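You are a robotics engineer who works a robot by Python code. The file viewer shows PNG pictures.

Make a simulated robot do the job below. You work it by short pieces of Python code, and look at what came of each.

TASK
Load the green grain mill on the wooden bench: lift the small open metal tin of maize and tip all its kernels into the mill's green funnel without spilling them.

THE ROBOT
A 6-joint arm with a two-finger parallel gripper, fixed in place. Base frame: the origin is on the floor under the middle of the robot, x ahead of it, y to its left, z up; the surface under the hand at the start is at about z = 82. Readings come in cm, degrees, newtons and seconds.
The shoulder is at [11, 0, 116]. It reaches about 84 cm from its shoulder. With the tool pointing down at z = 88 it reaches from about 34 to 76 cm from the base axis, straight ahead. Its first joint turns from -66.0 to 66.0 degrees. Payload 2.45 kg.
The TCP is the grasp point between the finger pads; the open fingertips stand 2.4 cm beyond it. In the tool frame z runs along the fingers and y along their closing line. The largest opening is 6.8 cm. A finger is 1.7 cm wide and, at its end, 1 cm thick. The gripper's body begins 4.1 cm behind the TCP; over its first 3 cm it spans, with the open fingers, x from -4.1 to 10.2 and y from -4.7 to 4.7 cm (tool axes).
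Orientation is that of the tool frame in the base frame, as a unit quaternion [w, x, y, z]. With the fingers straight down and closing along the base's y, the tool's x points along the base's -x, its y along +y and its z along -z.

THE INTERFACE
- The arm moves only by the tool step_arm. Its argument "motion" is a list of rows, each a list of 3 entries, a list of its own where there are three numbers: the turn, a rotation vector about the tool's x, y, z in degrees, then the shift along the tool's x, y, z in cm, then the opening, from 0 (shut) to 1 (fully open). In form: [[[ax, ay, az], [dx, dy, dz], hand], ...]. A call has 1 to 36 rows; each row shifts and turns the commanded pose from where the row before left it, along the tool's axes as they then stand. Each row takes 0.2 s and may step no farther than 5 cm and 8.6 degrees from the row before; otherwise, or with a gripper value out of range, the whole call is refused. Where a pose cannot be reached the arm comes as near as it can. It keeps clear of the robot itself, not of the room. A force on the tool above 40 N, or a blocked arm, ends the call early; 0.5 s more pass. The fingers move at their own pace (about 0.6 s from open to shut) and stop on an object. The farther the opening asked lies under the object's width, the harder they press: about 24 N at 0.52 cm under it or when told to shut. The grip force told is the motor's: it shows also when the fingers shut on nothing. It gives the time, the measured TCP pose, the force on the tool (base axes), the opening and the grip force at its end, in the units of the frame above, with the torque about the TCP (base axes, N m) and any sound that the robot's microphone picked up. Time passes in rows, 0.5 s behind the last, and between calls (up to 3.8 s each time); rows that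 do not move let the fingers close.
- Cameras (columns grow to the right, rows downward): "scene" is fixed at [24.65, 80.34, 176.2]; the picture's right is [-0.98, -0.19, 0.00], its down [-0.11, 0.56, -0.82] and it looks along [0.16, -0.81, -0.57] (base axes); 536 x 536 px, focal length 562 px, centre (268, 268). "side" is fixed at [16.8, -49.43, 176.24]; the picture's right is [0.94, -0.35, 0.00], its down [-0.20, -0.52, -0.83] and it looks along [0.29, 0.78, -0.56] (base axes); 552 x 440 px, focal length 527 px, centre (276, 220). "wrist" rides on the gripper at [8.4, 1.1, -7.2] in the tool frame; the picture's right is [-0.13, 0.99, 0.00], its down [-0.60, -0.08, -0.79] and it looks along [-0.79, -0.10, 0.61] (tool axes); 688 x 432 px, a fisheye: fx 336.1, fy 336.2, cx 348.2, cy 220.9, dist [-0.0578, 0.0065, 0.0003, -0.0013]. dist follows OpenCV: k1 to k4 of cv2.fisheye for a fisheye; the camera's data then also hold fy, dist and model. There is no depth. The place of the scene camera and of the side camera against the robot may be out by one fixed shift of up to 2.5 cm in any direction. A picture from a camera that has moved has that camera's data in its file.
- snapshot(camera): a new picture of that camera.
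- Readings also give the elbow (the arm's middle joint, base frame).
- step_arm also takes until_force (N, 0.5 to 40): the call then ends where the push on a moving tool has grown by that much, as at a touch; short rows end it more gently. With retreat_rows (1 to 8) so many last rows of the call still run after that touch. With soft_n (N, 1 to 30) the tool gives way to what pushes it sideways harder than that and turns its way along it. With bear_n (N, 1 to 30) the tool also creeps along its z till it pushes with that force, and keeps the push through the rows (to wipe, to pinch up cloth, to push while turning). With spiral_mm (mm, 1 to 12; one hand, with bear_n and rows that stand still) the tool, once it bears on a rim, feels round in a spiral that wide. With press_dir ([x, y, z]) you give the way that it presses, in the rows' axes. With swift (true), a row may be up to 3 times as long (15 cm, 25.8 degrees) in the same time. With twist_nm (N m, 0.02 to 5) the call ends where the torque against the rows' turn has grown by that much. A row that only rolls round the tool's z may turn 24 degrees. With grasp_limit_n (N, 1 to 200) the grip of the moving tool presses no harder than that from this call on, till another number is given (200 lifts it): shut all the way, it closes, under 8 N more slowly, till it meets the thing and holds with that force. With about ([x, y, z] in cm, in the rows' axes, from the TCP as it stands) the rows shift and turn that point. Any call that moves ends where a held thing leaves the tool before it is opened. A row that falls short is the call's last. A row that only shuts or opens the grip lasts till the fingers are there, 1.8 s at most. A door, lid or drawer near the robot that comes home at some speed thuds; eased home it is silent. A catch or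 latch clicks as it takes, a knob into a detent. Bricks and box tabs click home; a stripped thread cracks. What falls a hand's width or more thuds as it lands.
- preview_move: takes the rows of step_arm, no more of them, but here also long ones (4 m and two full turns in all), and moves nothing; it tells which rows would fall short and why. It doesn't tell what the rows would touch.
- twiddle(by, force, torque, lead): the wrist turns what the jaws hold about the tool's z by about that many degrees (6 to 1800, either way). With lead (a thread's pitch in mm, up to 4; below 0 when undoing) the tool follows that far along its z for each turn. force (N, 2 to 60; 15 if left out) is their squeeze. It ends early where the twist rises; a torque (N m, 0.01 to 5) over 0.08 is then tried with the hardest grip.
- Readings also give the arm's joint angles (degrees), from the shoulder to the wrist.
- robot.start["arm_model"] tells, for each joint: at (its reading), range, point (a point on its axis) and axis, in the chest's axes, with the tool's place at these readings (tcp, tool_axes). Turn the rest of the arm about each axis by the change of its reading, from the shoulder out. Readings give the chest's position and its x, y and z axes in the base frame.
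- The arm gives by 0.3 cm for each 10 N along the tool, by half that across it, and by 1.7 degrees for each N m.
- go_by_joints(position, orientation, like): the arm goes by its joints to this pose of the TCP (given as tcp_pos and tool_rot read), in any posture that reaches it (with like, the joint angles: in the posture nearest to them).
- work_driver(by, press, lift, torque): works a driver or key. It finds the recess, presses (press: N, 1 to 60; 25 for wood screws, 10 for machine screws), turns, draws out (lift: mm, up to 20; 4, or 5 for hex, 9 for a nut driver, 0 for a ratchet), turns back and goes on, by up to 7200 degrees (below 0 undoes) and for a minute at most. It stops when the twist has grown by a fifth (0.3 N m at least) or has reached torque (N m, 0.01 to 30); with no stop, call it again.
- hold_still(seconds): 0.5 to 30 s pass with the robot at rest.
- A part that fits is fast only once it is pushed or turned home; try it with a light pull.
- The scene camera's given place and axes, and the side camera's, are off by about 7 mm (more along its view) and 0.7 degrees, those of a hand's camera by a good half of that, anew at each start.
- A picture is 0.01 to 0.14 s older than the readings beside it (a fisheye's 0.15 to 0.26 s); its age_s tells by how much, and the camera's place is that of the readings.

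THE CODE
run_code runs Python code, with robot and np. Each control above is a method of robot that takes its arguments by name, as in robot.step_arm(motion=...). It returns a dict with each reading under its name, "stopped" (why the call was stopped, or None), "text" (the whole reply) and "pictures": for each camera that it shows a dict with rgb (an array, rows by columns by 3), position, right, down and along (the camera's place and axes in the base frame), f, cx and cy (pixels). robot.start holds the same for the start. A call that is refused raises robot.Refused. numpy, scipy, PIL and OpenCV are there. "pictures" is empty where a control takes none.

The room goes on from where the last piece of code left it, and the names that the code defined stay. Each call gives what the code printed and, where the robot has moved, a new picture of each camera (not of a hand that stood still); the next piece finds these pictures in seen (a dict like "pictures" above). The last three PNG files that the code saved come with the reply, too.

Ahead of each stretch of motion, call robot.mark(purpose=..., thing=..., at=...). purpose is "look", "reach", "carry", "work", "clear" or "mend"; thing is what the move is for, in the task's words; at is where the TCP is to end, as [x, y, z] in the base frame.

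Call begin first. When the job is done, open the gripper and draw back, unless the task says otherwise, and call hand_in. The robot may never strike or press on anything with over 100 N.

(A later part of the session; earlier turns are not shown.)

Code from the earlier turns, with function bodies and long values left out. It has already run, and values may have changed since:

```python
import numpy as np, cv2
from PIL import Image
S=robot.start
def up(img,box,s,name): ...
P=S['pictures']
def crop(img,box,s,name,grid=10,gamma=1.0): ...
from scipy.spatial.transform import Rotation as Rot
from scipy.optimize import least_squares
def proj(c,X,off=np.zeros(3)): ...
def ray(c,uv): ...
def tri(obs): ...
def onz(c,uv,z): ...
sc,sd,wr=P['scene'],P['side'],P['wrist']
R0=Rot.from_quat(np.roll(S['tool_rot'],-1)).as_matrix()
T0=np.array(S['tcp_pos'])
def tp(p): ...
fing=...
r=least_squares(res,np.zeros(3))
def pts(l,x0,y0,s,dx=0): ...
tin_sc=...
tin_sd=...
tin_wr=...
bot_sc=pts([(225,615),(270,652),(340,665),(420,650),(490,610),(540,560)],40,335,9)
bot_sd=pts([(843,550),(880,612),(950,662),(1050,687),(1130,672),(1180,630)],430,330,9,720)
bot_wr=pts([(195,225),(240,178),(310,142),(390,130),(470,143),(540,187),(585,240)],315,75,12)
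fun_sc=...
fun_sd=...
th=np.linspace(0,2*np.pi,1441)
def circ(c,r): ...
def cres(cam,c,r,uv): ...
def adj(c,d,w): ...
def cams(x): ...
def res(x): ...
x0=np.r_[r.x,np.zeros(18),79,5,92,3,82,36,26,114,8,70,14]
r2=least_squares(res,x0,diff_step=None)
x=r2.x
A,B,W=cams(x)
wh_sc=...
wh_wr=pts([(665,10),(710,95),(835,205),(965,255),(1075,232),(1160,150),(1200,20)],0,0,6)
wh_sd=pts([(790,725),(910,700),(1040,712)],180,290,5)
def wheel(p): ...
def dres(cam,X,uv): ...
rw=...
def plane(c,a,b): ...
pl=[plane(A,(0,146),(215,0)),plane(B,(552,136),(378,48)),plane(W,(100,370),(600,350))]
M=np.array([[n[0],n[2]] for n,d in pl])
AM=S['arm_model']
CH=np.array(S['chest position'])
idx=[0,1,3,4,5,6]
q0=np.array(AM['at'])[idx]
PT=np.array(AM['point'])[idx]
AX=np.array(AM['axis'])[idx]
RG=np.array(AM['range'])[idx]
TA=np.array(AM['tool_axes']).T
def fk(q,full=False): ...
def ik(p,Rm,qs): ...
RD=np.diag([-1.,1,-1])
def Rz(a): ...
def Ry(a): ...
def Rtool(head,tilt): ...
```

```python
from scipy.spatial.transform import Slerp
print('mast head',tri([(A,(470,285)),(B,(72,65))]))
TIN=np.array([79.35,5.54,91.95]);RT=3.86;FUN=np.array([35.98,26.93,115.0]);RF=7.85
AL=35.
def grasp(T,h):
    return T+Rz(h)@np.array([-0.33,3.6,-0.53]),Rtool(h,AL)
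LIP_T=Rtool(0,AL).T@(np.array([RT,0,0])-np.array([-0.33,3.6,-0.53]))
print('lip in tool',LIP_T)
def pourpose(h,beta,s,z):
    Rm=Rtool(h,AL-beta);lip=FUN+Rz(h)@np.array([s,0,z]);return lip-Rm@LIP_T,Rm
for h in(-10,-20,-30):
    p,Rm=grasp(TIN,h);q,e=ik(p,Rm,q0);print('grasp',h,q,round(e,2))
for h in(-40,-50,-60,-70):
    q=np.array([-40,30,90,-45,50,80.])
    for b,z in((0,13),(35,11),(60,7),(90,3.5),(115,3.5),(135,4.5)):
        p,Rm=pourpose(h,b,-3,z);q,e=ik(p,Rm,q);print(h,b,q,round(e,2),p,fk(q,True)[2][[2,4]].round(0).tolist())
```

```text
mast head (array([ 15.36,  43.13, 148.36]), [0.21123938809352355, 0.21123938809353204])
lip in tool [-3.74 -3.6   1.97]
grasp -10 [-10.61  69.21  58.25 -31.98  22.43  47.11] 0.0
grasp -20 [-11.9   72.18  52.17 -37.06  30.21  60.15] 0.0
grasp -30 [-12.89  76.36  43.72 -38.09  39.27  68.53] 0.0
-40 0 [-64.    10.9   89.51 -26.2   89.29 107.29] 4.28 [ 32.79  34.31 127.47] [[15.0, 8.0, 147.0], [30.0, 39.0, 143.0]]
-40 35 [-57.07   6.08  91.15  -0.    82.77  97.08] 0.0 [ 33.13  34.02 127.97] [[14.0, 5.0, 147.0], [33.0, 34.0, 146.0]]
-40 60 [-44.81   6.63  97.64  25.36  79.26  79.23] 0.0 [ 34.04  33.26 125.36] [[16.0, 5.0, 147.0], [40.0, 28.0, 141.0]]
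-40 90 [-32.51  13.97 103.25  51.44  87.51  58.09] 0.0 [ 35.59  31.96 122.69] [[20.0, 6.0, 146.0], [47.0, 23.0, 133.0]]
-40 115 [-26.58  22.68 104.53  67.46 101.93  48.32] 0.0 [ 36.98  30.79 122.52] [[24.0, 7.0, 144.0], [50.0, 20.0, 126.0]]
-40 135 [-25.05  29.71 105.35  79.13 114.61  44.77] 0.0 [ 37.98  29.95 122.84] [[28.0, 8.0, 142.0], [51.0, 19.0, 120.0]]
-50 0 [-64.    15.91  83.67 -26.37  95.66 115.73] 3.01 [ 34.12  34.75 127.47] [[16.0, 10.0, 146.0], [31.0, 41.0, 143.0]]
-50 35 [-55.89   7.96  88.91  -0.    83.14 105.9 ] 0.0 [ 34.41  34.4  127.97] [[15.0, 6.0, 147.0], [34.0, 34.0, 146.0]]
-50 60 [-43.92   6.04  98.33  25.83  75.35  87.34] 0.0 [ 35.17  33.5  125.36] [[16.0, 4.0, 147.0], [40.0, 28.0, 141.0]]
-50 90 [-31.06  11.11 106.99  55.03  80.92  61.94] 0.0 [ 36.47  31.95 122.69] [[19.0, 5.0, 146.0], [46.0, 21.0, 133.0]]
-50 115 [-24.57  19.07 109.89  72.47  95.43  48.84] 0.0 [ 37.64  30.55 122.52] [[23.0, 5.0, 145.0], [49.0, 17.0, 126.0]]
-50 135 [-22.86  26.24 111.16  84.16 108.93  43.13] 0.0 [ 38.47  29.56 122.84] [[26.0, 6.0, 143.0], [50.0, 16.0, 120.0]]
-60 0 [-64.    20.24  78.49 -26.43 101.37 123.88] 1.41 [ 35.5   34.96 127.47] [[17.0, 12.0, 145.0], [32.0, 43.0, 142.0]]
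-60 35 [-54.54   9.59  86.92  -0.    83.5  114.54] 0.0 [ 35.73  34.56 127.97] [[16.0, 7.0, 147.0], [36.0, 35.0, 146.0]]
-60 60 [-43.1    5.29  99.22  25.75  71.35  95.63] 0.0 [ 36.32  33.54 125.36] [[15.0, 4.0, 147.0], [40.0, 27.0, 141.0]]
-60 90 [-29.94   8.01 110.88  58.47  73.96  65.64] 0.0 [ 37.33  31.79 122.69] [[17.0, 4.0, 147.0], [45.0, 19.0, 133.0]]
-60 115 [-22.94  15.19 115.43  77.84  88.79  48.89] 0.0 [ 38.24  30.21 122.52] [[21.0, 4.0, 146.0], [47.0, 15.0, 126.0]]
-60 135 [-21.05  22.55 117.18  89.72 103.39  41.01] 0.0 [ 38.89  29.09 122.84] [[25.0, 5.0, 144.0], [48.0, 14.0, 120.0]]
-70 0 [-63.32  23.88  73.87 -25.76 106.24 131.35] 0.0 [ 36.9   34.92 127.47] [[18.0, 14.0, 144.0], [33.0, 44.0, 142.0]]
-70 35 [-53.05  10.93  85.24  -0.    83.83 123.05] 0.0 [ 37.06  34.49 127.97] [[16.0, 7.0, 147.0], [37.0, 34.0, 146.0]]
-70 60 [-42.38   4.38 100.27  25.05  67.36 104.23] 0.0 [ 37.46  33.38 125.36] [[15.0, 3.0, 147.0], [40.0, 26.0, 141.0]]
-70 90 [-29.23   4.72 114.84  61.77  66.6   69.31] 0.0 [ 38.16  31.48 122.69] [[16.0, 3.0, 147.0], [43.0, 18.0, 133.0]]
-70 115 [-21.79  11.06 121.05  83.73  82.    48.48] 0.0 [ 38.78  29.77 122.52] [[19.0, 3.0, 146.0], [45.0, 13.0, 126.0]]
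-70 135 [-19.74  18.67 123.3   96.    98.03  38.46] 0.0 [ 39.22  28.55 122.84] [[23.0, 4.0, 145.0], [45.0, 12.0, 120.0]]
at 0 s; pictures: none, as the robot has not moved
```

```python
def Rq(q): return Rot.from_quat(np.roll(q,-1)).as_matrix()
def rows_from(poses,start,hands):
    p,Rm=start;rows=[]
    for i,(p2,R2) in enumerate(poses):
        h=hands[i] if np.ndim(hands) else hands
        rows.append([np.degrees(Rot.from_matrix(Rm.T@R2).as_rotvec()).tolist(),(Rm.T@(p2-p)).tolist(),float(h)])
        p,Rm=p2,R2
    return rows
def ease(n,ramp=0.3):
    t=np.linspace(0,1,2001);v=np.minimum(1,np.minimum(t,1-t)/ramp);v=np.sin(v*np.pi/2)**2
    s=np.cumsum(v);s/=s[-1];return np.interp(np.arange(1,n+1)/n,t,s)
def line(a,b,n,ramp=0.3):
    sl=Slerp([0,1],Rot.from_matrix([a[1],b[1]]))
    return [(a[0]+(b[0]-a[0])*s,sl(min(s,1)).as_matrix()) for s in ease(n,ramp)]
def check(poses,q,show=True):
    for p,Rm in poses:
        q2,e=ik(p,Rm,q)
        if show: print(p,q2.round(0),'dq',np.abs(q2-q).max().round(1),'err',round(e,2))
        q=q2
    return q
def stat(rows): print(len(rows),'max turn',max(np.linalg.norm(r[0]) for r in rows),'max shift',max(np.linalg.norm(r[1]) for r in rows))
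d=ray(W,(347,116.5));print('kernel level',W['position']+d*(TIN[0]+3.76-W['position'][0])/d[0])
HG=-18.
G=grasp(TIN,HG);PRE=(G[0]-8*G[1][:,2],G[1])
cur=(T0,R0)
path=line(cur,PRE,18)
rows=rows_from(path,cur,np.interp(np.arange(18),[0,8,13,17],[1,1,.47,.47]))
stat(rows);check(path,q0)
print(robot.preview_move(motion=rows)['text'])
```

```text
kernel level [83.11  5.06 83.32]
18 max turn 3.114730946378399 max shift 4.000448740744153
[ 48.09   9.59 139.95] [-15.   5.  73.   0. 102.  14.] dq 0.2 err 0.0
[ 48.5    9.61 139.33] [-15.   5.  74.  -0. 101.  15.] dq 1.5 err 0.0
[ 49.48   9.64 137.85] [-14.   5.  76.  -1.  97.  15.] dq 3.6 err 0.0
[ 51.07   9.69 135.44] [-14.   6.  79.  -2.  92.  16.] dq 5.8 err 0.0
[ 53.11   9.75 132.34] [-14.   8.  82.  -3.  84.  17.] dq 7.3 err 0.0
[ 55.31   9.82 129.01] [-14.  10.  85.  -4.  77.  19.] dq 7.7 err 0.0
[ 57.51   9.9  125.67] [-14.  13.  87.  -6.  69.  21.] dq 7.5 err 0.0
[ 59.71   9.97 122.33] [-14.  16.  89.  -7.  62.  24.] dq 7.2 err 0.0
[ 61.92  10.04 118.99] [-14.  20.  89. -10.  55.  27.] dq 6.8 err 0.0
[ 64.12  10.11 115.65] [-14.  25.  89. -13.  49.  31.] dq 6.4 err 0.0
[ 66.32  10.18 112.31] [-14.  30.  88. -16.  43.  35.] dq 5.8 err 0.0
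[ 68.53  10.25 108.98] [-14.  35.  86. -20.  38.  41.] dq 5.5 err 0.0
[ 70.72  10.32 105.64] [-14.  41.  83. -26.  34.  47.] dq 6.4 err 0.0
[ 72.76  10.39 102.55] [-14.  47.  79. -32.  30.  54.] dq 6.8 err 0.0
[ 74.35  10.44 100.15] [-14.  52.  76. -37.  29.  60.] dq 5.6 err 0.0
[75.32 10.47 98.67] [-14.  55.  73. -40.  28.  63.] dq 3.5 err 0.0
[75.72 10.48 98.06] [-14.  56.  72. -41.  28.  65.] dq 1.4 err 0.0
[75.78 10.48 97.97] [-14.  56.  72. -41.  28.  65.] dq 0.2 err 0.0
every row is in reach
at 0 s; pictures: scene, wrist, side
```

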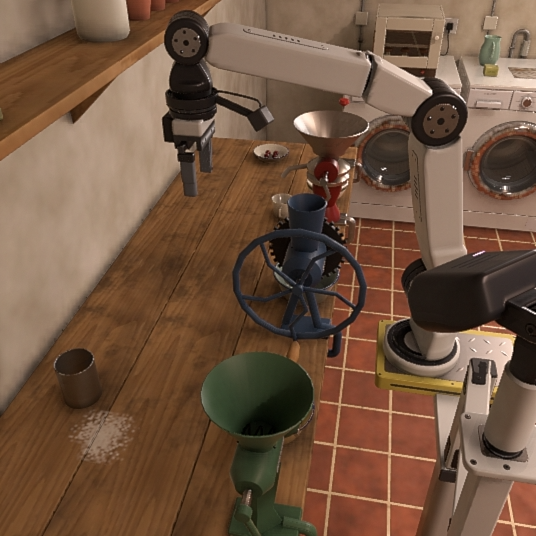

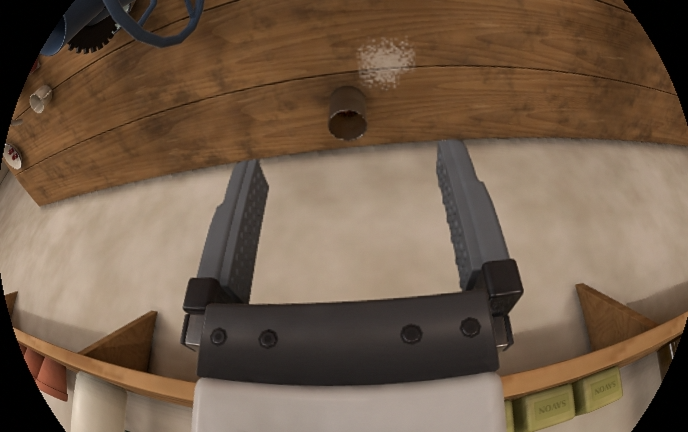

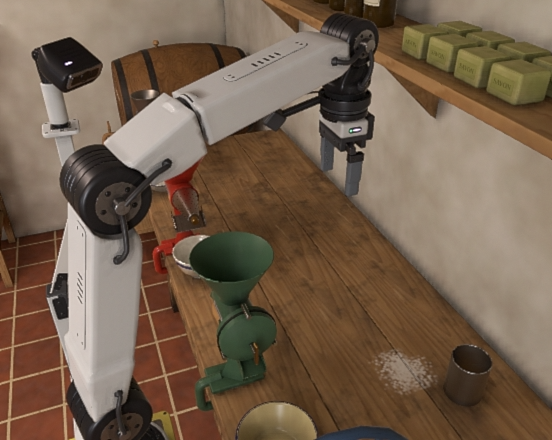

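```python
robot.mark(purpose="reach",thing="small open metal tin of maize",at=G[0].round(1).tolist())
r1=robot.step_arm(motion=rows)
print(r1['text']);cur=PRE
print(PRE[0],np.degrees(Rot.from_matrix(PRE[1].T@Rq(r1['tool_rot'])).as_rotvec()))
```

```text
time_s: 3.9
tcp_pos: [75.72, 10.34, 97.92]
tool_rot: [0.296, 0.15, 0.942, -0.048]
force: [-0.2, 0.6, -0.1]
wrist_torque: [0.01, -0.03, -0.02]
finger_gap: 3.25
finger_force: 0.0
joint angles: [-13.8, 56.2, 0.0, 71.6, -40.8, 27.5, 64.4]
elbow: [38.01, 6.59, 130.98]
joints allow a turn about the tool's z of: [100.0, -230.0]
chest position: [11.05, -0.08, 115.95]
chest axes: [[1.0, 0.0, 0.0], [0.0, 1.0, 0.0], [0.0, 0.0, 1.0]]
[75.78 10.48 97.97] [0.15 0.1  0.05]
at 4 s; pictures: scene, wrist, side
```

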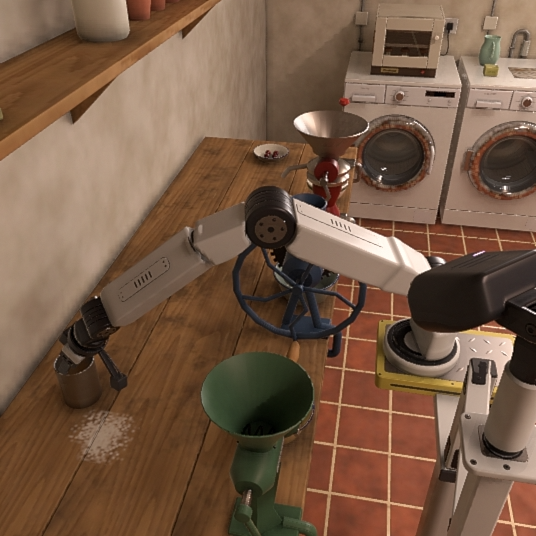

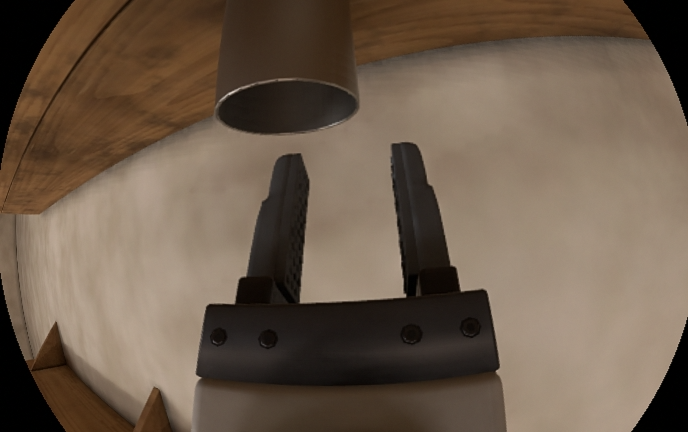

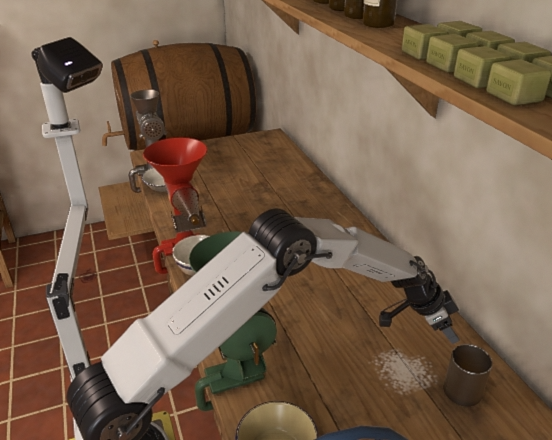

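```python
P1=dict(seen);w1=P1['wrist'];T1=np.array(r1['tcp_pos']);R1=Rq(r1['tool_rot'])
box=(200,60,440,200);s=6
im=crop(w1['rgb'],box,s,None,gamma=0.7)
def draw(im,c,X,box,s,col=(255,0,0),rad=1):
    for u,v in proj(c,X): cv2.circle(im,(int((u-box[0]+.5)*s),int((v-box[1]+.5)*s)),rad,col,-1)
draw(im,w1,circ(TIN,RT)[::20],box,s)
g=r1['finger_gap']/2
tips=np.array([[x,sy*y,2.4] for sy in(-1,1) for x in(-.85,.85) for y in(g,g+1)])
draw(im,w1,T1+tips@R1.T,box,s,(0,255,0),3)
Image.fromarray(im).save('a.png')
a=crop(P1['scene']['rgb'],(40,310,140,420),7,None,gamma=0.7);draw(a,A,T1+tips@R1.T,(40,310),7,(0,255,0),2)
b=crop(P1['side']['rgb'],(400,290,500,400),7,None,gamma=0.7);draw(b,B,T1+tips@R1.T,(400,290),7,(0,255,0),2)
Image.fromarray(np.hstack([a,b])).save('b.png')
```

```text
at 4 s; pictures: a.png, b.png
```

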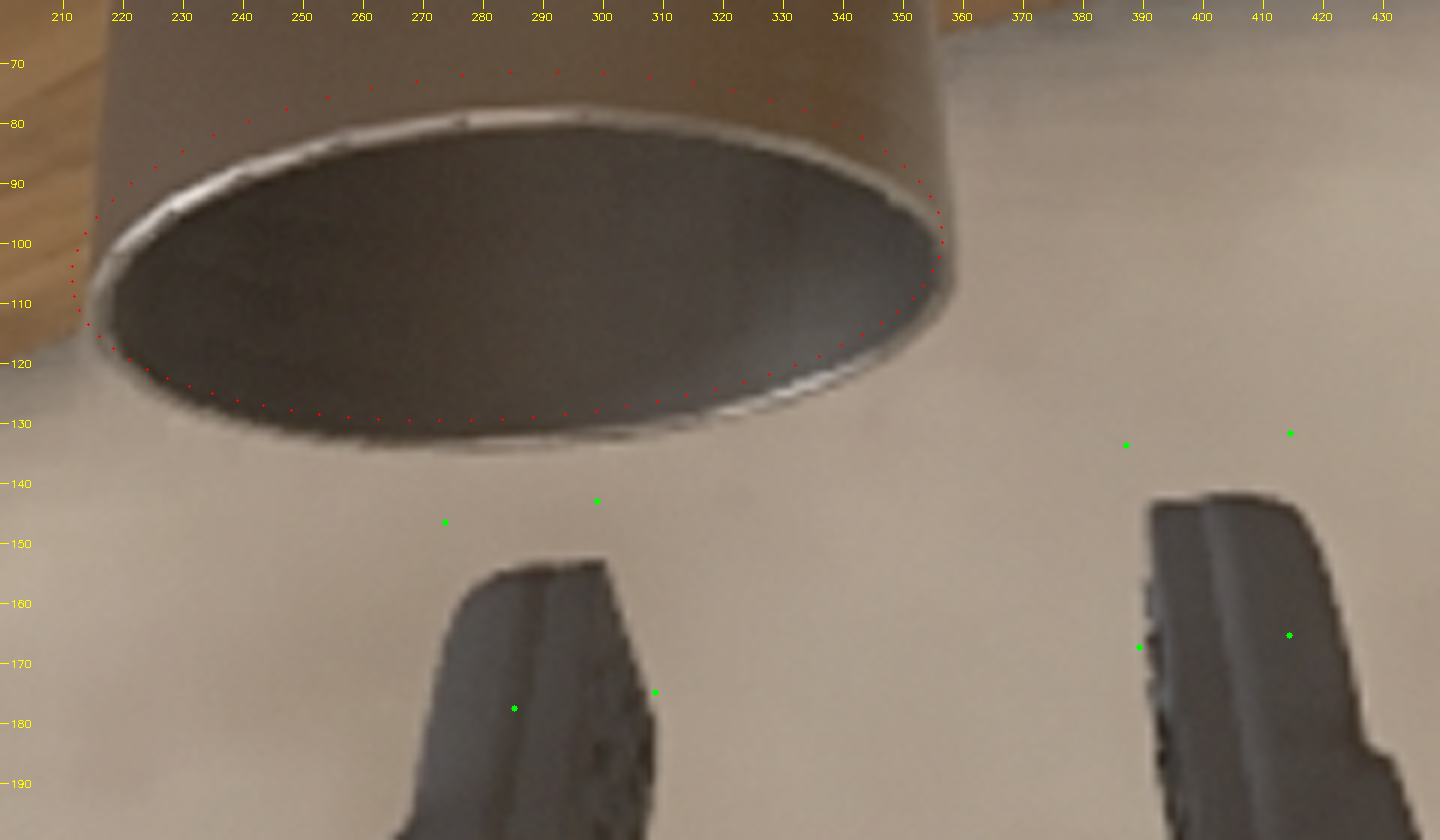

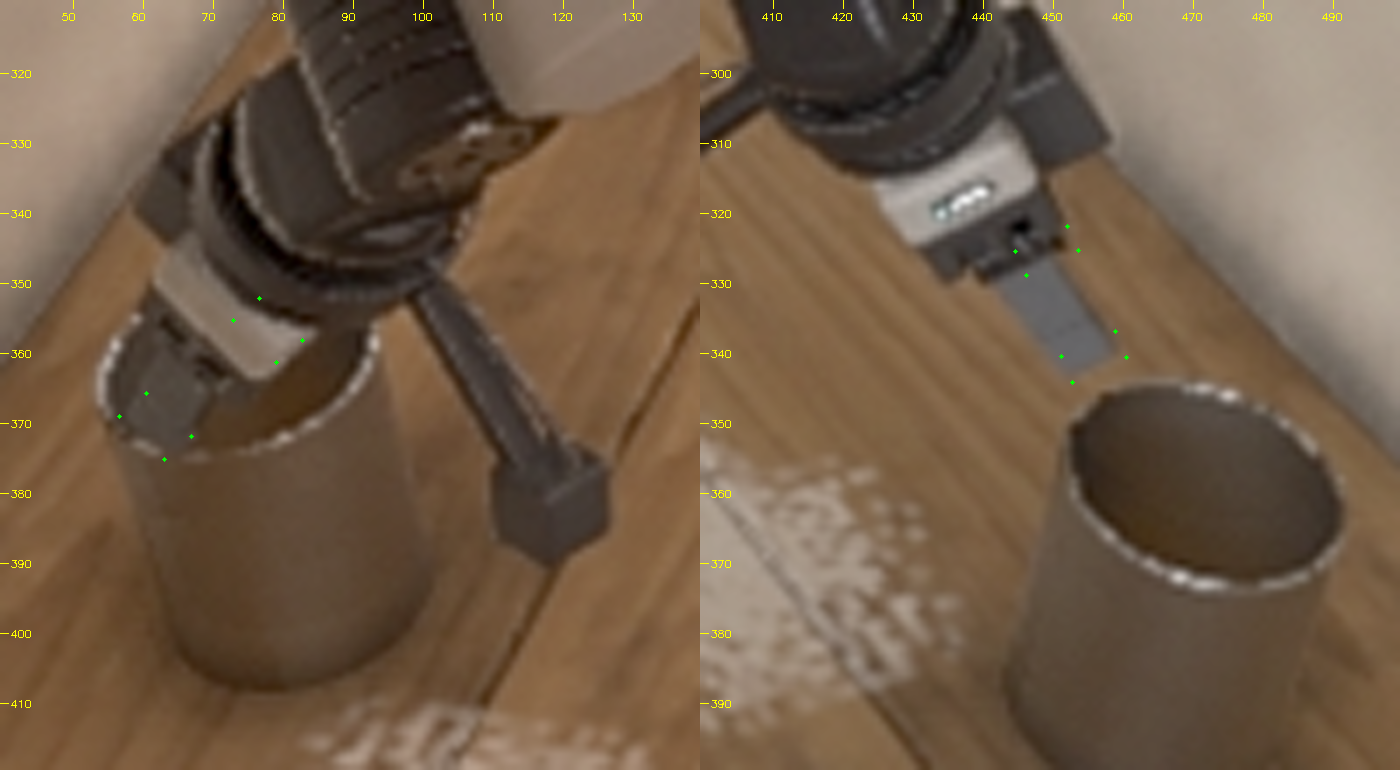

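```python
tin_w1=pts([(100,315),(120,245),(178,202),(250,168),(340,140),(460,120),(585,114),(700,127),(800,152),(890,192),(935,228),(948,275),(925,320),(880,355),(810,387),(720,414),(620,434),(500,446),(380,442),(280,425),(190,398),(125,360)],200,60,6)
tipw1=[([.85,-g,2.4],pts([(604,560)],200,60,6)[0]),([-.85,-g,2.4],pts([(656,720)],200,60,6)[0]),([.85,g,2.4],pts([(1150,501)],200,60,6)[0])]
tipw0=[([.85,-3.4,2.4],(257.6,158.5)),([-.85,-3.4,2.4],(268.7,186.5)),([.85,3.4,2.4],(436.8,141))]
def wadj(c,Rm,x): return adj(c,Rm@x[15:18],Rm@x[18:21])
def res2(x):
    A_,B_,_=cams(x);C={'scene':A_,'side':B_};W0=wadj(wr,R0,x);W1=wadj(w1,R1,x)
    t=x[21:24];rt=x[24];zb=x[25];f=x[26:29];rf=x[29];fl=np.r_[x[30:32],zb];dz=np.array([0,0,x[32]])
    o=[x[0:3]/1.5,x[3:6]/.5,x[6:9]/.45,x[9:12]/.5,x[12:15]/.45,x[15:18]/.25,x[18:21]/.28,[(zb-82)/.5,x[32]/.15]]
    o+= [(proj(C[n],X+R0@dz)[0]-uv)/.8 for n,X,uv in fing]
    o+= [(proj(B_,T1+R1@(dz+X))[0]-uv)/.8 for X,uv in(([.85,-g-1,2.4],(452.3,342.7)),([-.85,-g-1,2.4],(459,339.3)))]
    o+= [(proj(W1,T1+R1@(dz+X))[0]-uv)/1.5 for X,uv in tipw1]+[(proj(W0,T0+R0@(dz+X))[0]-uv)/1.5 for X,uv in tipw0]
    for cam,a,b in((A_,tin_sc,bot_sc),(B_,tin_sd,bot_sd),(W0,tin_wr,bot_wr)):
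        o+=[cres(cam,t,rt,a)/.6,cres(cam,[t[0],t[1],zb],rt+.05,b)/.8]
    o+=[cres(W1,t,rt,tin_w1)/1.]
    o+=[cres(A_,f,rf,fun_sc)/.6,cres(B_,f,rf,fun_sd)/.6]
    o+=[(proj(A_,fl)[0]-(101.5,436))/2,(proj(B_,fl)[0]-(404,371))/2,(proj(W0,fl)[0]-(386,62))/2]
    return np.concatenate(o)
r3=least_squares(res2,np.r_[x,0]);X3=r3.x
print(X3[:21]);print('tin',X3[21:26],'funnel',X3[26:30],'flour',X3[30:],r3.cost)
print(np.sqrt(np.diag(np.linalg.inv(r3.jac.T@r3.jac)))[21:]);print(r3.fun)
A,B,_=cams(X3)
```

```text
[-0.66 -0.36 -1.32  0.07  0.01 -0.44  0.46  0.01 -0.05 -0.14 -0.05  0.29  0.32 -0.06 -0.06  0.29 -0.01  0.06  0.06 -0.16 -0.29]
tin [79.64  5.47 91.91  3.86 81.89] funnel [ 36.01  26.91 115.05   7.87] flour [70.88 14.79 -0.15] 28.595276419462426
[0.1  0.06 0.1  0.02 0.13 0.1  0.14 0.18 0.04 0.29 0.27 0.11]
[-0.44 -0.24 -0.88  0.13  0.02 -0.88  1.02  0.02 -0.11 -0.28 -0.1   0.58  0.71 -0.13 -0.13  1.15 -0.04  0.23  0.21 -0.58 -1.03 -0.23 -1.03 -0.13
 -0.06  0.24  0.3  -0.11  0.24  0.47 -0.1  -0.94 -0.13  0.22  0.28  0.11 -0.88  0.67  0.32 -1.3   1.34 -0.01  1.03 -0.39 -1.06  0.11  1.97 -2.43
 -0.28  1.07 -0.5   1.86  0.49  0.79 -0.07 -0.27  0.16 -0.2   0.21  0.09 -0.03  0.46 -0.9  -0.75 -0.32  0.03  0.03  0.43 -0.06 -0.55 -0.13  0.18
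  0.45  0.81  0.21  0.11 -0.38 -0.55  0.17  0.04  0.2   0.12 -0.01 -0.24 -0.2  -0.17 -0.3  -0.24  0.21 -0.93 -0.87 -0.45  0.07  0.27 -0.42  0.12
  0.13 -0.47 -0.35 -0.03 -0.58  0.67 -0.52 -0.11  0.1   0.07 -0.47  0.3   0.13  0.25 -0.74 -0.23  0.09  0.24  0.24  0.58  0.1   0.84 -0.52 -0.13
 -0.01 -0.03  0.03 -0.14  0.38  0.73  0.6  -0.13 -0.12 -0.03  0.01  0.06 -0.1  -0.48 -0.84 -0.44  0.38  0.77  0.78 -0.61 -0.2   0.66 -0.16 -0.47
 -0.51 -0.19  0.39  0.8   0.05 -0.92 -1.03  0.89 -0.02 -0.07  0.54 -0.52  0.24  1.35  0.66 -0.14 -1.25 -0.42  0.65  0.39 -0.48  0.3   0.54 -0.33
  0.2   0.26 -0.33 -0.27 -0.52 -0.08  0.34]
at 4 s; pictures: none, as the robot has not moved
```

```python
TIN=X3[21:24].copy();FUN=X3[26:29].copy()
Rg=Rtool(HG,AL);G=(TIN+Rz(HG)@np.array([-0.33,3.64,-0.53])+0.15*Rg[:,2],Rg)
cur=(T1,R1)
path=line(cur,G,8,.4)
rows=rows_from(path,cur,.47)+[[[0,0,0],[0,0,0],.25],[[0,0,0],[0,0,0],0.],[[0,0,0],[0,0,0],0.],[[0,0,0],[0,0,0],0.]]
stat(rows)
robot.mark(purpose="reach",thing="small open metal tin of maize",at=G[0].round(1).tolist())
r2=robot.step_arm(motion=rows);print(r2['text'],G[0]);cur=G
```

```text
12 max turn 0.038217680602812575 max shift 1.732677966397674
time_s: 7.1
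tcp_pos: [80.52, 8.98, 91.34]
tool_rot: [0.299, 0.149, 0.942, -0.047]
force: [-0.4, 0.2, 0.9]
mean force: [0.1, -0.27, 0.65]
wrist_torque: [-0.05, 0.07, 0.0]
finger_gap: 0.76
finger_force: 24.3
joint angles: [-11.5, 72.6, 0.0, 51.6, -35.8, 29.0, 57.0]
elbow: [41.42, 6.19, 122.83]
joints allow a turn about the tool's z of: [110.0, -230.0]
chest position: [11.05, -0.08, 115.95]
chest axes: [[1.0, 0.0, 0.0], [0.0, 1.0, 0.0], [0.0, 0.0, 1.0]] [80.53  9.   91.26]
at 7 s; pictures: scene, wrist, side
```

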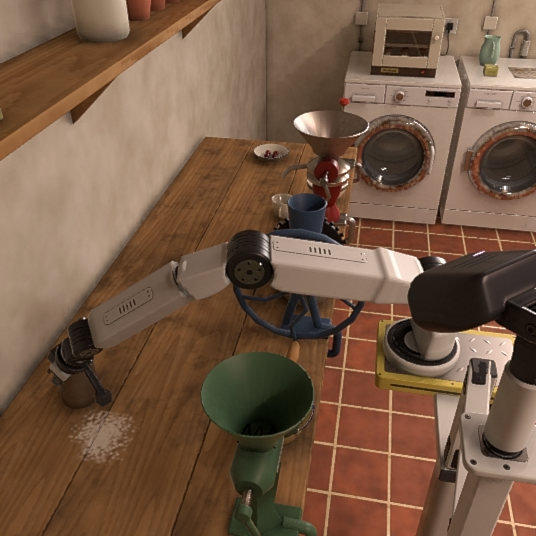

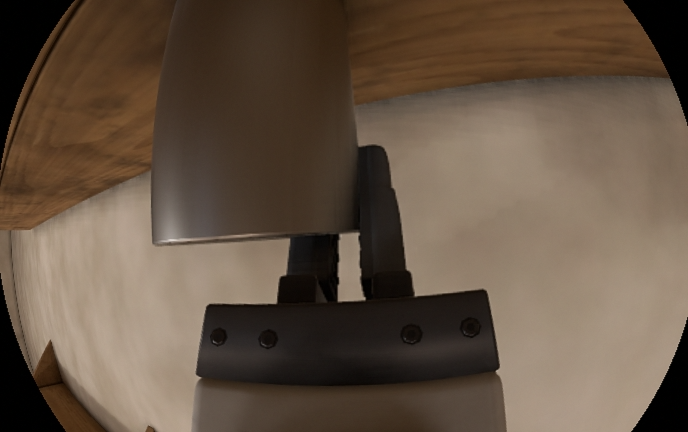

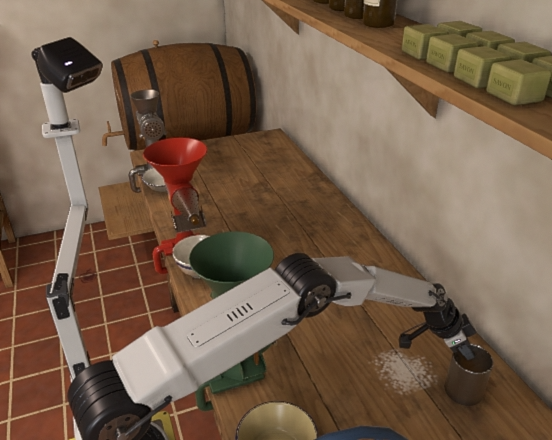

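```python
P2=dict(seen);T2=np.array(r2['tcp_pos']);R2=Rq(r2['tool_rot'])
a=crop(P2['side']['rgb'],(400,300,500,410),7,None,gamma=0.7)
for z in(TIN[2],81.9): draw(a,B,circ([TIN[0],TIN[1],z],3.9)[::30],(400,300),7)
w2=wadj(P2['wrist'],R2,X3)
b=crop(P2['wrist']['rgb'],(130,0,430,257),3,None,gamma=0.7,grid=20)[:770]
for z in(TIN[2],90,88,86,84): draw(b,w2,circ([TIN[0],TIN[1],z],3.96)[::15],(130,0),3)
Image.fromarray(np.hstack([a,b])).save('a.png')
# clouds in the tool frame
tinc=np.vstack([circ([TIN[0],TIN[1],z],3.97)[::40] for z in np.linspace(81.9,TIN[2],11)]);TINT=(tinc-T2)@R2
def boxc(x,y,z): return np.array([[i,j,k] for i in np.linspace(*x,9) for j in np.linspace(*y,9) for k in np.linspace(*z,9)])
HAND=np.vstack([boxc((-4.2,2.6),(-4.7,4.7),(-9,-4.1)),boxc((-4.5,4.5),(-5,5),(-22,-9)),boxc((6,10.4),(-1,3.2),(-10,-5))])
from scipy.spatial import cKDTree
fc=np.vstack([circ([FUN[0],FUN[1],FUN[2]-d],7.95-d*.55)[::10] for d in np.linspace(0,9,19)]);FT=cKDTree(fc)
def clear(p,Rm): return FT.query(TINT@Rm.T+p)[0].min(),FT.query(HAND@Rm.T+p)[0].min()
LIP_T=R2.T@(TIN+Rz(HG)@np.array([3.8,0,0])-T2);print(LIP_T)
HP=-55.
from scipy.interpolate import PchipInterpolator as PC
fz=PC([45,60,75,90,105,120,135],[9.5,7,4.8,3.3,2.9,3.0,4.0]);fs=PC([45,75,100,135],[-1.5,-2.2,-2.6,-2.2])
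def pp(b): return pourpose(HP,b,float(fs(b)),float(fz(b)))
q=np.array([-50,8,90,10,80,100.])
for b in range(45,136,10):
    p,Rm=pp(b);q,e=ik(p,Rm,q);print(b,p,q.round(0),round(e,2),np.round(clear(p,Rm),1))
L=(G[0]+[0,0,5],G[1])
def bez(ps,n,ramp=.3):
    t=np.linspace(0,1,1001)[:,None];c=(1-t)**3*ps[0]+3*(1-t)**2*t*ps[1]+3*(1-t)*t**2*ps[2]+t**3*ps[3]
    s=np.r_[0,np.cumsum(np.linalg.norm(np.diff(c,axis=0),axis=1))];u=ease(n,ramp)
    return np.c_[[np.interp(u*s[-1],s,c[:,i]) for i in range(3)]].T,u
def sm(x): x=np.clip(x,0,1);return x*x*(3-2*x)
E=pp(45)
ps,u=bez([L[0],L[0]+[-4,2,18],E[0]+[18,-11,2],E[0]],26)
carry=[(p,Rtool(HG+(HP-HG)*sm(s),AL-45*sm((s-.35)/.65))) for p,s in zip(ps,u)]
q=np.array(r2['joint angles'])[idx]
for p,Rm in carry:
    q2,e=ik(p,Rm,q);print(p,q2.round(0),np.abs(q2-q).max().round(1),round(e,2),np.round(clear(p,Rm),1));q=q2
stat(rows_from(carry,L,0))
```

```text
[-3.64 -3.62  1.86]
45 [ 36.24  32.88 127.01] [-48.   6.  93.  10.  79. 102.] 0.0 [ 2.4 15.3]
55 [ 36.36  32.7  125.84] [-44.   6.  97.  20.  75.  94.] 0.0 [ 2.8 13.2]
65 [ 36.55  32.43 124.69] [-40.   6. 101.  31.  73.  85.] 0.0 [ 3.  11.1]
75 [ 36.8   32.09 123.61] [-35.   7. 105.  42.  74.  76.] 0.0 [3. 9.]
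85 [ 37.06  31.7  122.68] [-31.   9. 108.  52.  76.  67.] 0.0 [3.  7.1]
95 [ 37.38  31.26 122.23] [-28.  11. 110.  61.  80.  59.] 0.0 [3.4 5.6]
105 [ 37.77  30.69 122.  ] [-25.  14. 112.  68.  86.  53.] 0.0 [4.1 4.4]
115 [ 38.2   30.08 121.9 ] [-23.  18. 113.  75.  92.  48.] 0.0 [4.8 3.4]
125 [ 38.65  29.44 121.86] [-22.  22. 113.  80.  99.  44.] 0.0 [5.6 2.4]
135 [ 39.12  28.77 122.31] [-21.  25. 114.  86. 107.  41.] 0.0 [6.7 1.3]
[80.52  9.01 96.31] [-12.  66.  55. -32.  32.  53.] 6.3 0.0 [40.9 23.8]
[80.45  9.04 96.62] [-12.  66.  55. -32.  32.  53.] 0.5 0.0 [40.7 23.7]
[80.25  9.14 97.41] [-12.  65.  56. -32.  32.  53.] 1.3 0.0 [40.2 23.4]
[79.84  9.35 98.8 ] [-12.  62.  58. -32.  33.  53.] 2.3 0.0 [39.2 22.9]
[ 79.12   9.71 100.8 ] [-13.  59.  61. -32.  34.  54.] 3.3 0.0 [37.7 22.1]
[ 77.99  10.26 103.28] [-13.  55.  64. -33.  35.  56.] 4.2 0.0 [35.6 21.2]
[ 76.45  11.03 106.03] [-15.  50.  68. -33.  37.  58.] 4.7 0.0 [33.1 20.2]
[ 74.58  11.97 108.77] [-16.  45.  71. -34.  40.  61.] 4.8 0.0 [30.3 19.4]
[ 72.49  13.02 111.35] [-18.  41.  75. -35.  43.  65.] 4.5 0.0 [27.4 16.9]
[ 70.23  14.17 113.73] [-21.  37.  78. -36.  47.  69.] 4.2 0.0 [24.6 14.3]
[ 67.83  15.4  115.93] [-23.  33.  80. -36.  51.  73.] 4.3 0.0 [21.7 12.2]
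[ 65.31  16.7  117.94] [-25.  30.  81. -33.  56.  74.] 5.3 0.0 [18.5 11. ]
[ 62.68  18.07 119.77] [-27.  27.  81. -29.  62.  76.] 5.7 0.0 [14.9 10. ]
[ 59.97  19.49 121.42] [-29.  24.  81. -25.  68.  77.] 5.6 0.0 [10.8  9.3]
[ 57.18  20.98 122.88] [-31.  22.  80. -19.  73.  78.] 5.4 0.0 [ 6.6 10. ]
[ 54.33  22.52 124.14] [-32.  20.  81. -14.  77.  80.] 5.6 0.0 [ 3.  11.7]
[ 51.42  24.11 125.2 ] [-34.  18.  81.  -8.  80.  83.] 5.7 0.0 [ 1.8 13.7]
[ 48.47  25.75 126.05] [-36.  15.  83.  -2.  82.  86.] 5.4 0.0 [ 0.9 15. ]
[ 45.51  27.42 126.68] [-38.  13.  85.   2.  82.  89.] 4.8 0.0 [ 2.3 15.6]
[ 42.73  29.02 127.05] [-40.  10.  88.   6.  82.  93.] 3.7 0.0 [ 3.4 15.6]
[ 40.33  30.42 127.19] [-43.   8.  90.   8.  81.  96.] 3.0 0.0 [ 3.4 15.6]
[ 38.49  31.52 127.18] [-45.   7.  91.   9.  80.  98.] 2.5 0.0 [ 3.  15.5]
[ 37.24  32.27 127.11] [-47.   7.  92.  10.  79. 100.] 1.8 0.0 [ 2.5 15.4]
[ 36.55  32.69 127.05] [-48.   6.  93.  10.  79. 101.] 1.1 0.0 [ 2.4 15.3]
[ 36.28  32.86 127.02] [-48.   6.  93.  10.  79. 102.] 0.4 0.0 [ 2.4 15.3]
[ 36.24  32.88 127.01] [-48.   6.  93.  10.  79. 102.] 0.1 0.0 [ 2.4 15.3]
26 max turn 6.282561878491153 max shift 3.4796314499731618
at 7 s; pictures: a.png
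```

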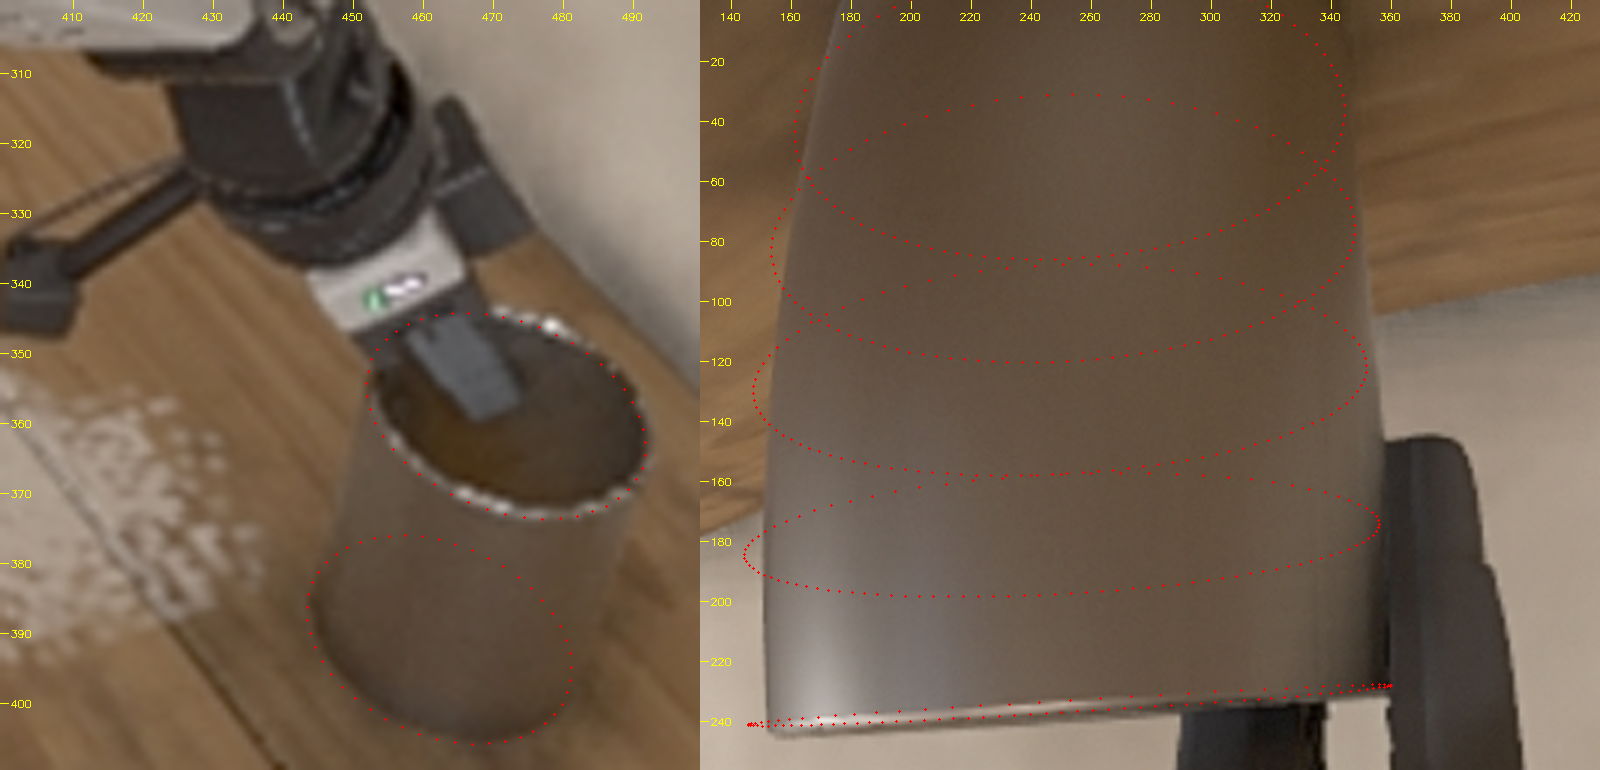

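```python
robot.mark(purpose="carry",thing="small open metal tin of maize",at=L[0].round(1).tolist())
rows=rows_from(line(cur,L,6,.45),cur,0.)+[[[0,0,0],[0,0,0],0.]]*2
r4=robot.step_arm(motion=rows);print(r4['text']);cur=L
```

```text
time_s: 8.8
tcp_pos: [80.52, 8.92, 96.35]
tool_rot: [0.299, 0.15, 0.941, -0.046]
force: [0.4, 0.1, -1.1]
mean force: [0.29, 0.15, -1.27]
wrist_torque: [0.0, 0.03, 0.01]
finger_gap: 0.76
finger_force: 23.5
joint angles: [-11.5, 66.4, 0.0, 54.7, -32.7, 31.5, 53.6]
elbow: [40.66, 5.99, 126.36]
joints allow a turn about the tool's z of: [120.0, -220.0]
chest position: [11.05, -0.08, 115.95]
chest axes: [[1.0, 0.0, 0.0], [0.0, 1.0, 0.0], [0.0, 0.0, 1.0]]
at 9 s; pictures: scene, wrist, side
```

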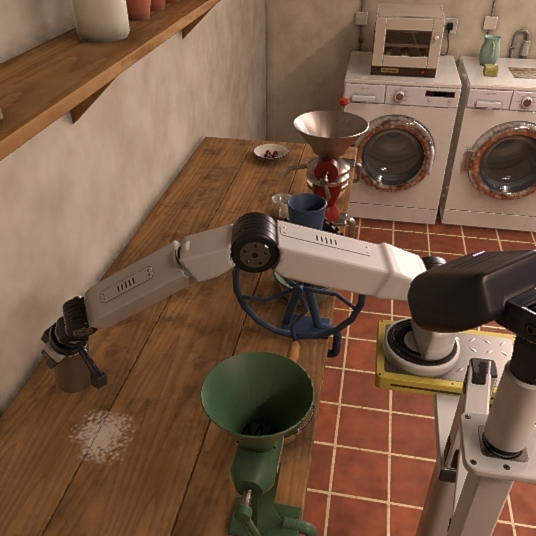

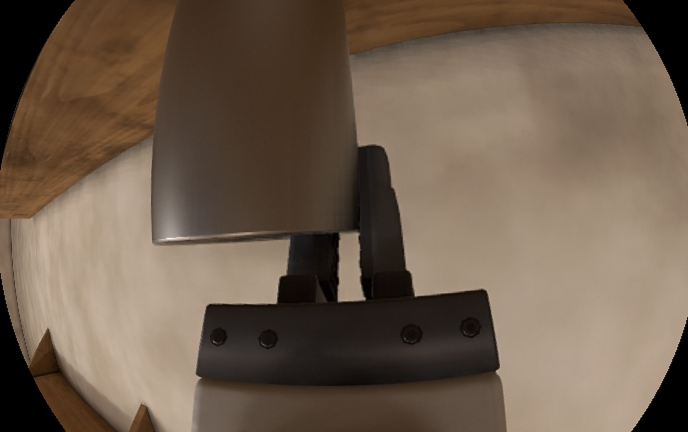

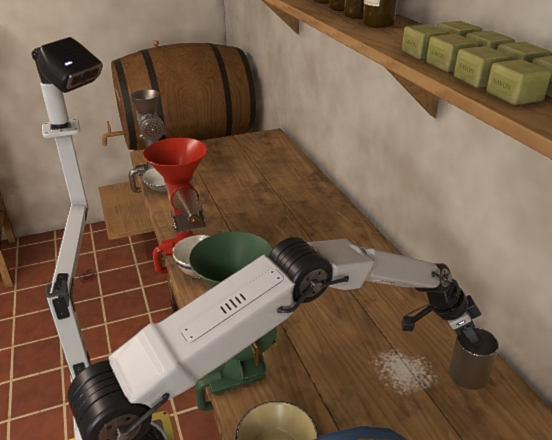

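```python
P4=dict(seen)
fz=PC([45,60,75,90,105,120,135],[11,7.8,5.0,3.3,2.9,3.2,4.6])
E=pp(45)
ps,u=bez([L[0],L[0]+[-4,2,21],E[0]+[19,-11.5,6],E[0]],26)
carry=[(p,Rtool(HG+(HP-HG)*sm(s),AL-45*sm((s-.35)/.65))) for p,s in zip(ps,u)]
q=np.array(r4['joint angles'])[idx]
for p,Rm in carry:
    q2,e=ik(p,Rm,q);print(p,q2.round(0),np.abs(q2-q).max().round(1),round(e,2),np.round(clear(p,Rm),1),fk(q2,True)[2][4].round(0));q=q2
rows=rows_from(carry,cur,0);stat(rows)
print(robot.preview_move(motion=rows)['text'])
```

```text
[80.52  9.01 96.31] [-12.  66.  55. -32.  32.  53.] 0.3 0.0 [40.9 23.8] [ 71.  12. 111.]
[80.46  9.04 96.64] [-12.  66.  55. -32.  32.  53.] 0.5 0.0 [40.7 23.7] [ 71.  12. 111.]
[80.28  9.13 97.47] [-12.  65.  56. -32.  32.  53.] 1.3 0.0 [40.2 23.4] [ 71.  12. 112.]
[79.92  9.31 98.95] [-12.  62.  58. -32.  33.  53.] 2.3 0.0 [39.2 23. ] [ 70.  12. 113.]
[ 79.29   9.62 101.1 ] [-12.  59.  60. -32.  34.  53.] 3.3 0.0 [37.7 22.3] [ 70.  13. 116.]
[ 78.31  10.11 103.8 ] [-13.  55.  63. -32.  36.  54.] 4.1 0.0 [35.8 21.6] [ 69.  13. 118.]
[ 76.95  10.78 106.83] [-14.  50.  66. -32.  38.  56.] 4.6 0.0 [33.4 21. ] [ 67.  14. 121.]
[ 75.27  11.62 109.92] [-16.  46.  69. -33.  42.  59.] 4.7 0.0 [30.9 20.1] [ 66.  16. 124.]
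[ 73.35  12.59 112.86] [-18.  41.  72. -33.  45.  62.] 4.5 0.0 [28.3 17.8] [ 64.  17. 127.]
[ 71.22  13.66 115.62] [-20.  37.  74. -34.  49.  66.] 4.2 0.0 [25.7 15.7] [ 62.  18. 130.]
[ 68.92  14.84 118.18] [-22.  33.  75. -34.  54.  69.] 4.7 0.0 [22.9 14.1] [ 60.  20. 133.]
[ 66.44  16.11 120.53] [-24.  30.  76. -32.  60.  70.] 5.8 0.0 [19.6 13.3] [ 59.  21. 135.]
[ 63.82  17.48 122.65] [-26.  27.  75. -28.  66.  72.] 6.3 0.0 [15.9 12.5] [ 57.  23. 138.]
[ 61.06  18.93 124.54] [-28.  25.  74. -24.  72.  73.] 6.2 0.0 [11.9 12.4] [ 55.  24. 141.]
[ 58.19  20.46 126.17] [-30.  23.  74. -19.  78.  75.] 5.6 0.0 [ 8.3 13.4] [ 54.  24. 143.]
[ 55.21  22.06 127.51] [-31.  21.  74. -13.  82.  78.] 5.4 0.0 [ 6.  15.2] [ 52.  25. 145.]
[ 52.15  23.73 128.56] [-33.  18.  75.  -8.  86.  81.] 5.5 0.0 [ 5.1 17.1] [ 51.  26. 146.]
[ 49.03  25.46 129.28] [-35.  16.  77.  -2.  87.  85.] 5.3 0.0 [ 4.2 18.2] [ 49.  26. 147.]
[ 45.89  27.23 129.66] [-37.  13.  80.   2.  87.  89.] 4.8 0.0 [ 4.9 18.6] [ 46.  27. 147.]
[ 42.96  28.91 129.7 ] [-40.  10.  83.   6.  86.  93.] 3.8 0.0 [ 5.8 18.3] [ 44.  27. 147.]
[ 40.46  30.37 129.47] [-43.   8.  86.   8.  84.  96.] 3.3 0.0 [ 5.5 17.9] [ 42.  28. 147.]
[ 38.54  31.5  129.13] [-45.   7.  88.   9.  83.  99.] 2.6 0.0 [ 4.8 17.4] [ 40.  29. 147.]
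[ 37.26  32.26 128.81] [-47.   7.  90.  10.  82. 101.] 1.9 0.0 [ 4.2 17.1] [ 39.  30. 146.]
[ 36.55  32.69 128.61] [-48.   6.  90.  10.  81. 102.] 1.1 0.0 [ 3.9 16.9] [ 38.  30. 146.]
[ 36.28  32.86 128.53] [-48.   6.  91.  10.  81. 102.] 0.4 0.0 [ 3.9 16.8] [ 38.  30. 146.]
[ 36.24  32.88 128.51] [-48.   6.  91.  10.  81. 102.] 0.1 0.0 [ 3.9 16.8] [ 38.  30. 146.]
26 max turn 6.282561878491153 max shift 3.6416696017239363
every row is in reach
at 9 s; pictures: scene, wrist, side
```

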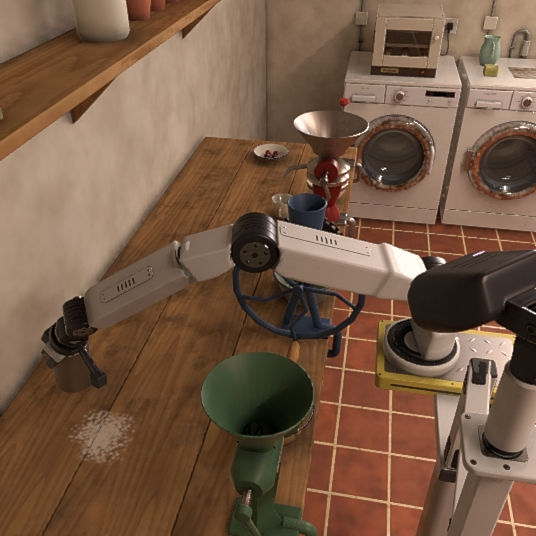

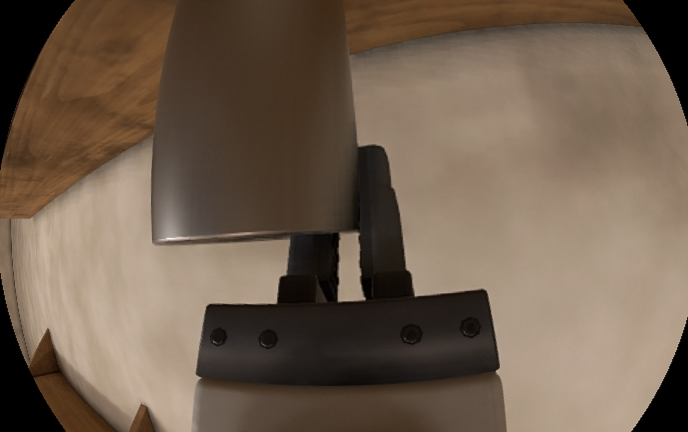

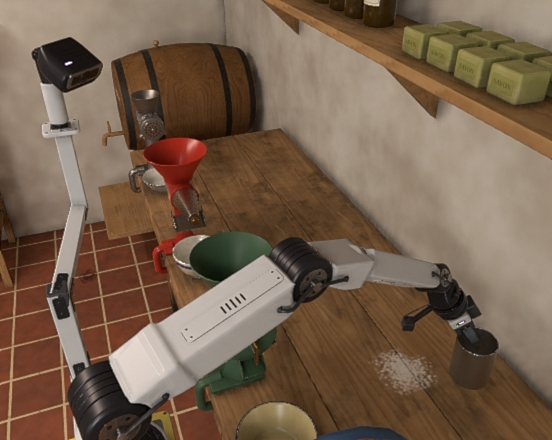

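```python
robot.mark(purpose="carry",thing="small open metal tin of maize, to the mill's green funnel",at=E[0].round(1).tolist())
r5=robot.step_arm(motion=rows);print(r5['text'],E[0]);cur=E
```

```text
time_s: 14.2
tcp_pos: [36.14, 32.92, 128.44]
tool_rot: [-0.076, 0.46, 0.884, 0.04]
force: [0.2, -0.8, -2.1]
wrist_torque: [-0.02, -0.07, -0.02]
finger_gap: 0.72
finger_force: 24.1
joint angles: [-48.6, 6.0, 0.0, 90.9, 9.6, 80.9, 102.3]
elbow: [15.14, 4.72, 147.4]
joints allow a turn about the tool's z of: [70.0, -270.0]
chest position: [11.05, -0.08, 115.95]
chest axes: [[1.0, 0.0, 0.0], [0.0, 1.0, 0.0], [0.0, 0.0, 1.0]] [ 36.24  32.88 128.51]
at 14 s; pictures: scene, wrist, side
```

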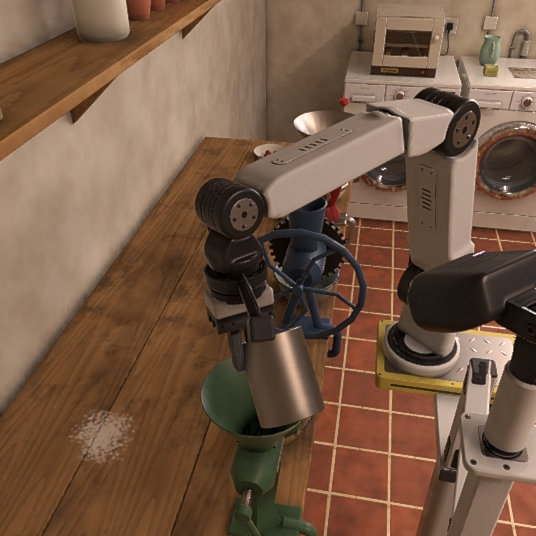

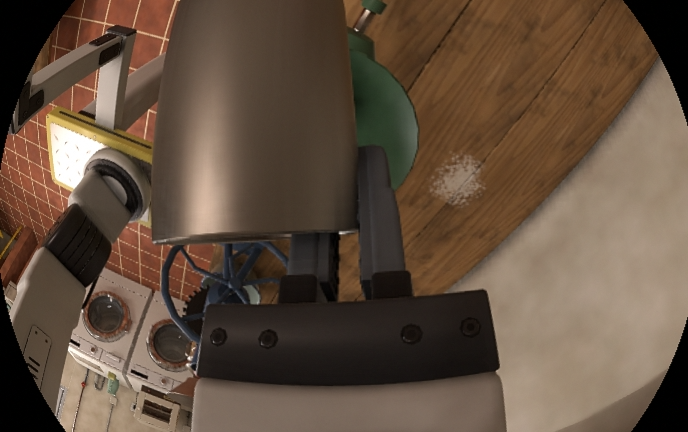

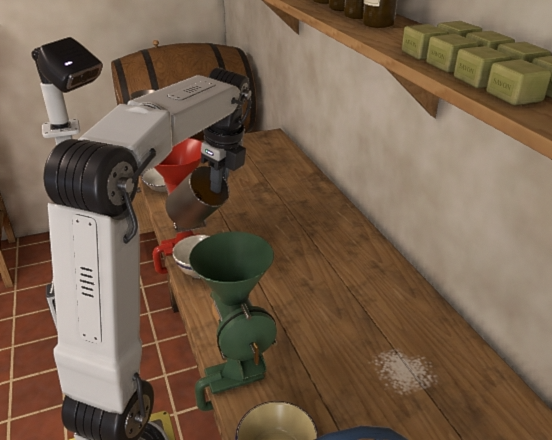

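```python
P5=dict(seen);T5=np.array(r5['tcp_pos']);R5=Rq(r5['tool_rot'])
def overlay(Pc,T,Rm,names=('a.png','b.png')):
    ring=np.vstack([TINT[:37],TINT[-37:]])@Rm.T+T
    a=crop(Pc['scene']['rgb'],(180,280,350,460),5,None,gamma=0.7);draw(a,A,ring,(180,280),5,rad=2);draw(a,A,circ(FUN,7.87)[::20],(180,280),5,(0,255,255))
    b=crop(Pc['side']['rgb'],(150,140,300,320),5,None,gamma=0.7);draw(b,B,ring,(150,140),5,rad=2);draw(b,B,circ(FUN,7.87)[::20],(150,140),5,(0,255,255))
    Image.fromarray(np.hstack([a,b])).save(names[0])
    w=wadj(Pc['wrist'],Rm,X3);c=crop(Pc['wrist']['rgb'],(100,0,500,320),3,None,gamma=.7,grid=20)
    draw(c,w,ring,(100,0),3,rad=2);draw(c,w,circ(FUN,7.87)[::20],(100,0),3,(0,255,255),2);Image.fromarray(c).save(names[1])
overlay(P5,T5,R5)
```

```text
at 14 s; pictures: a.png, b.png
```

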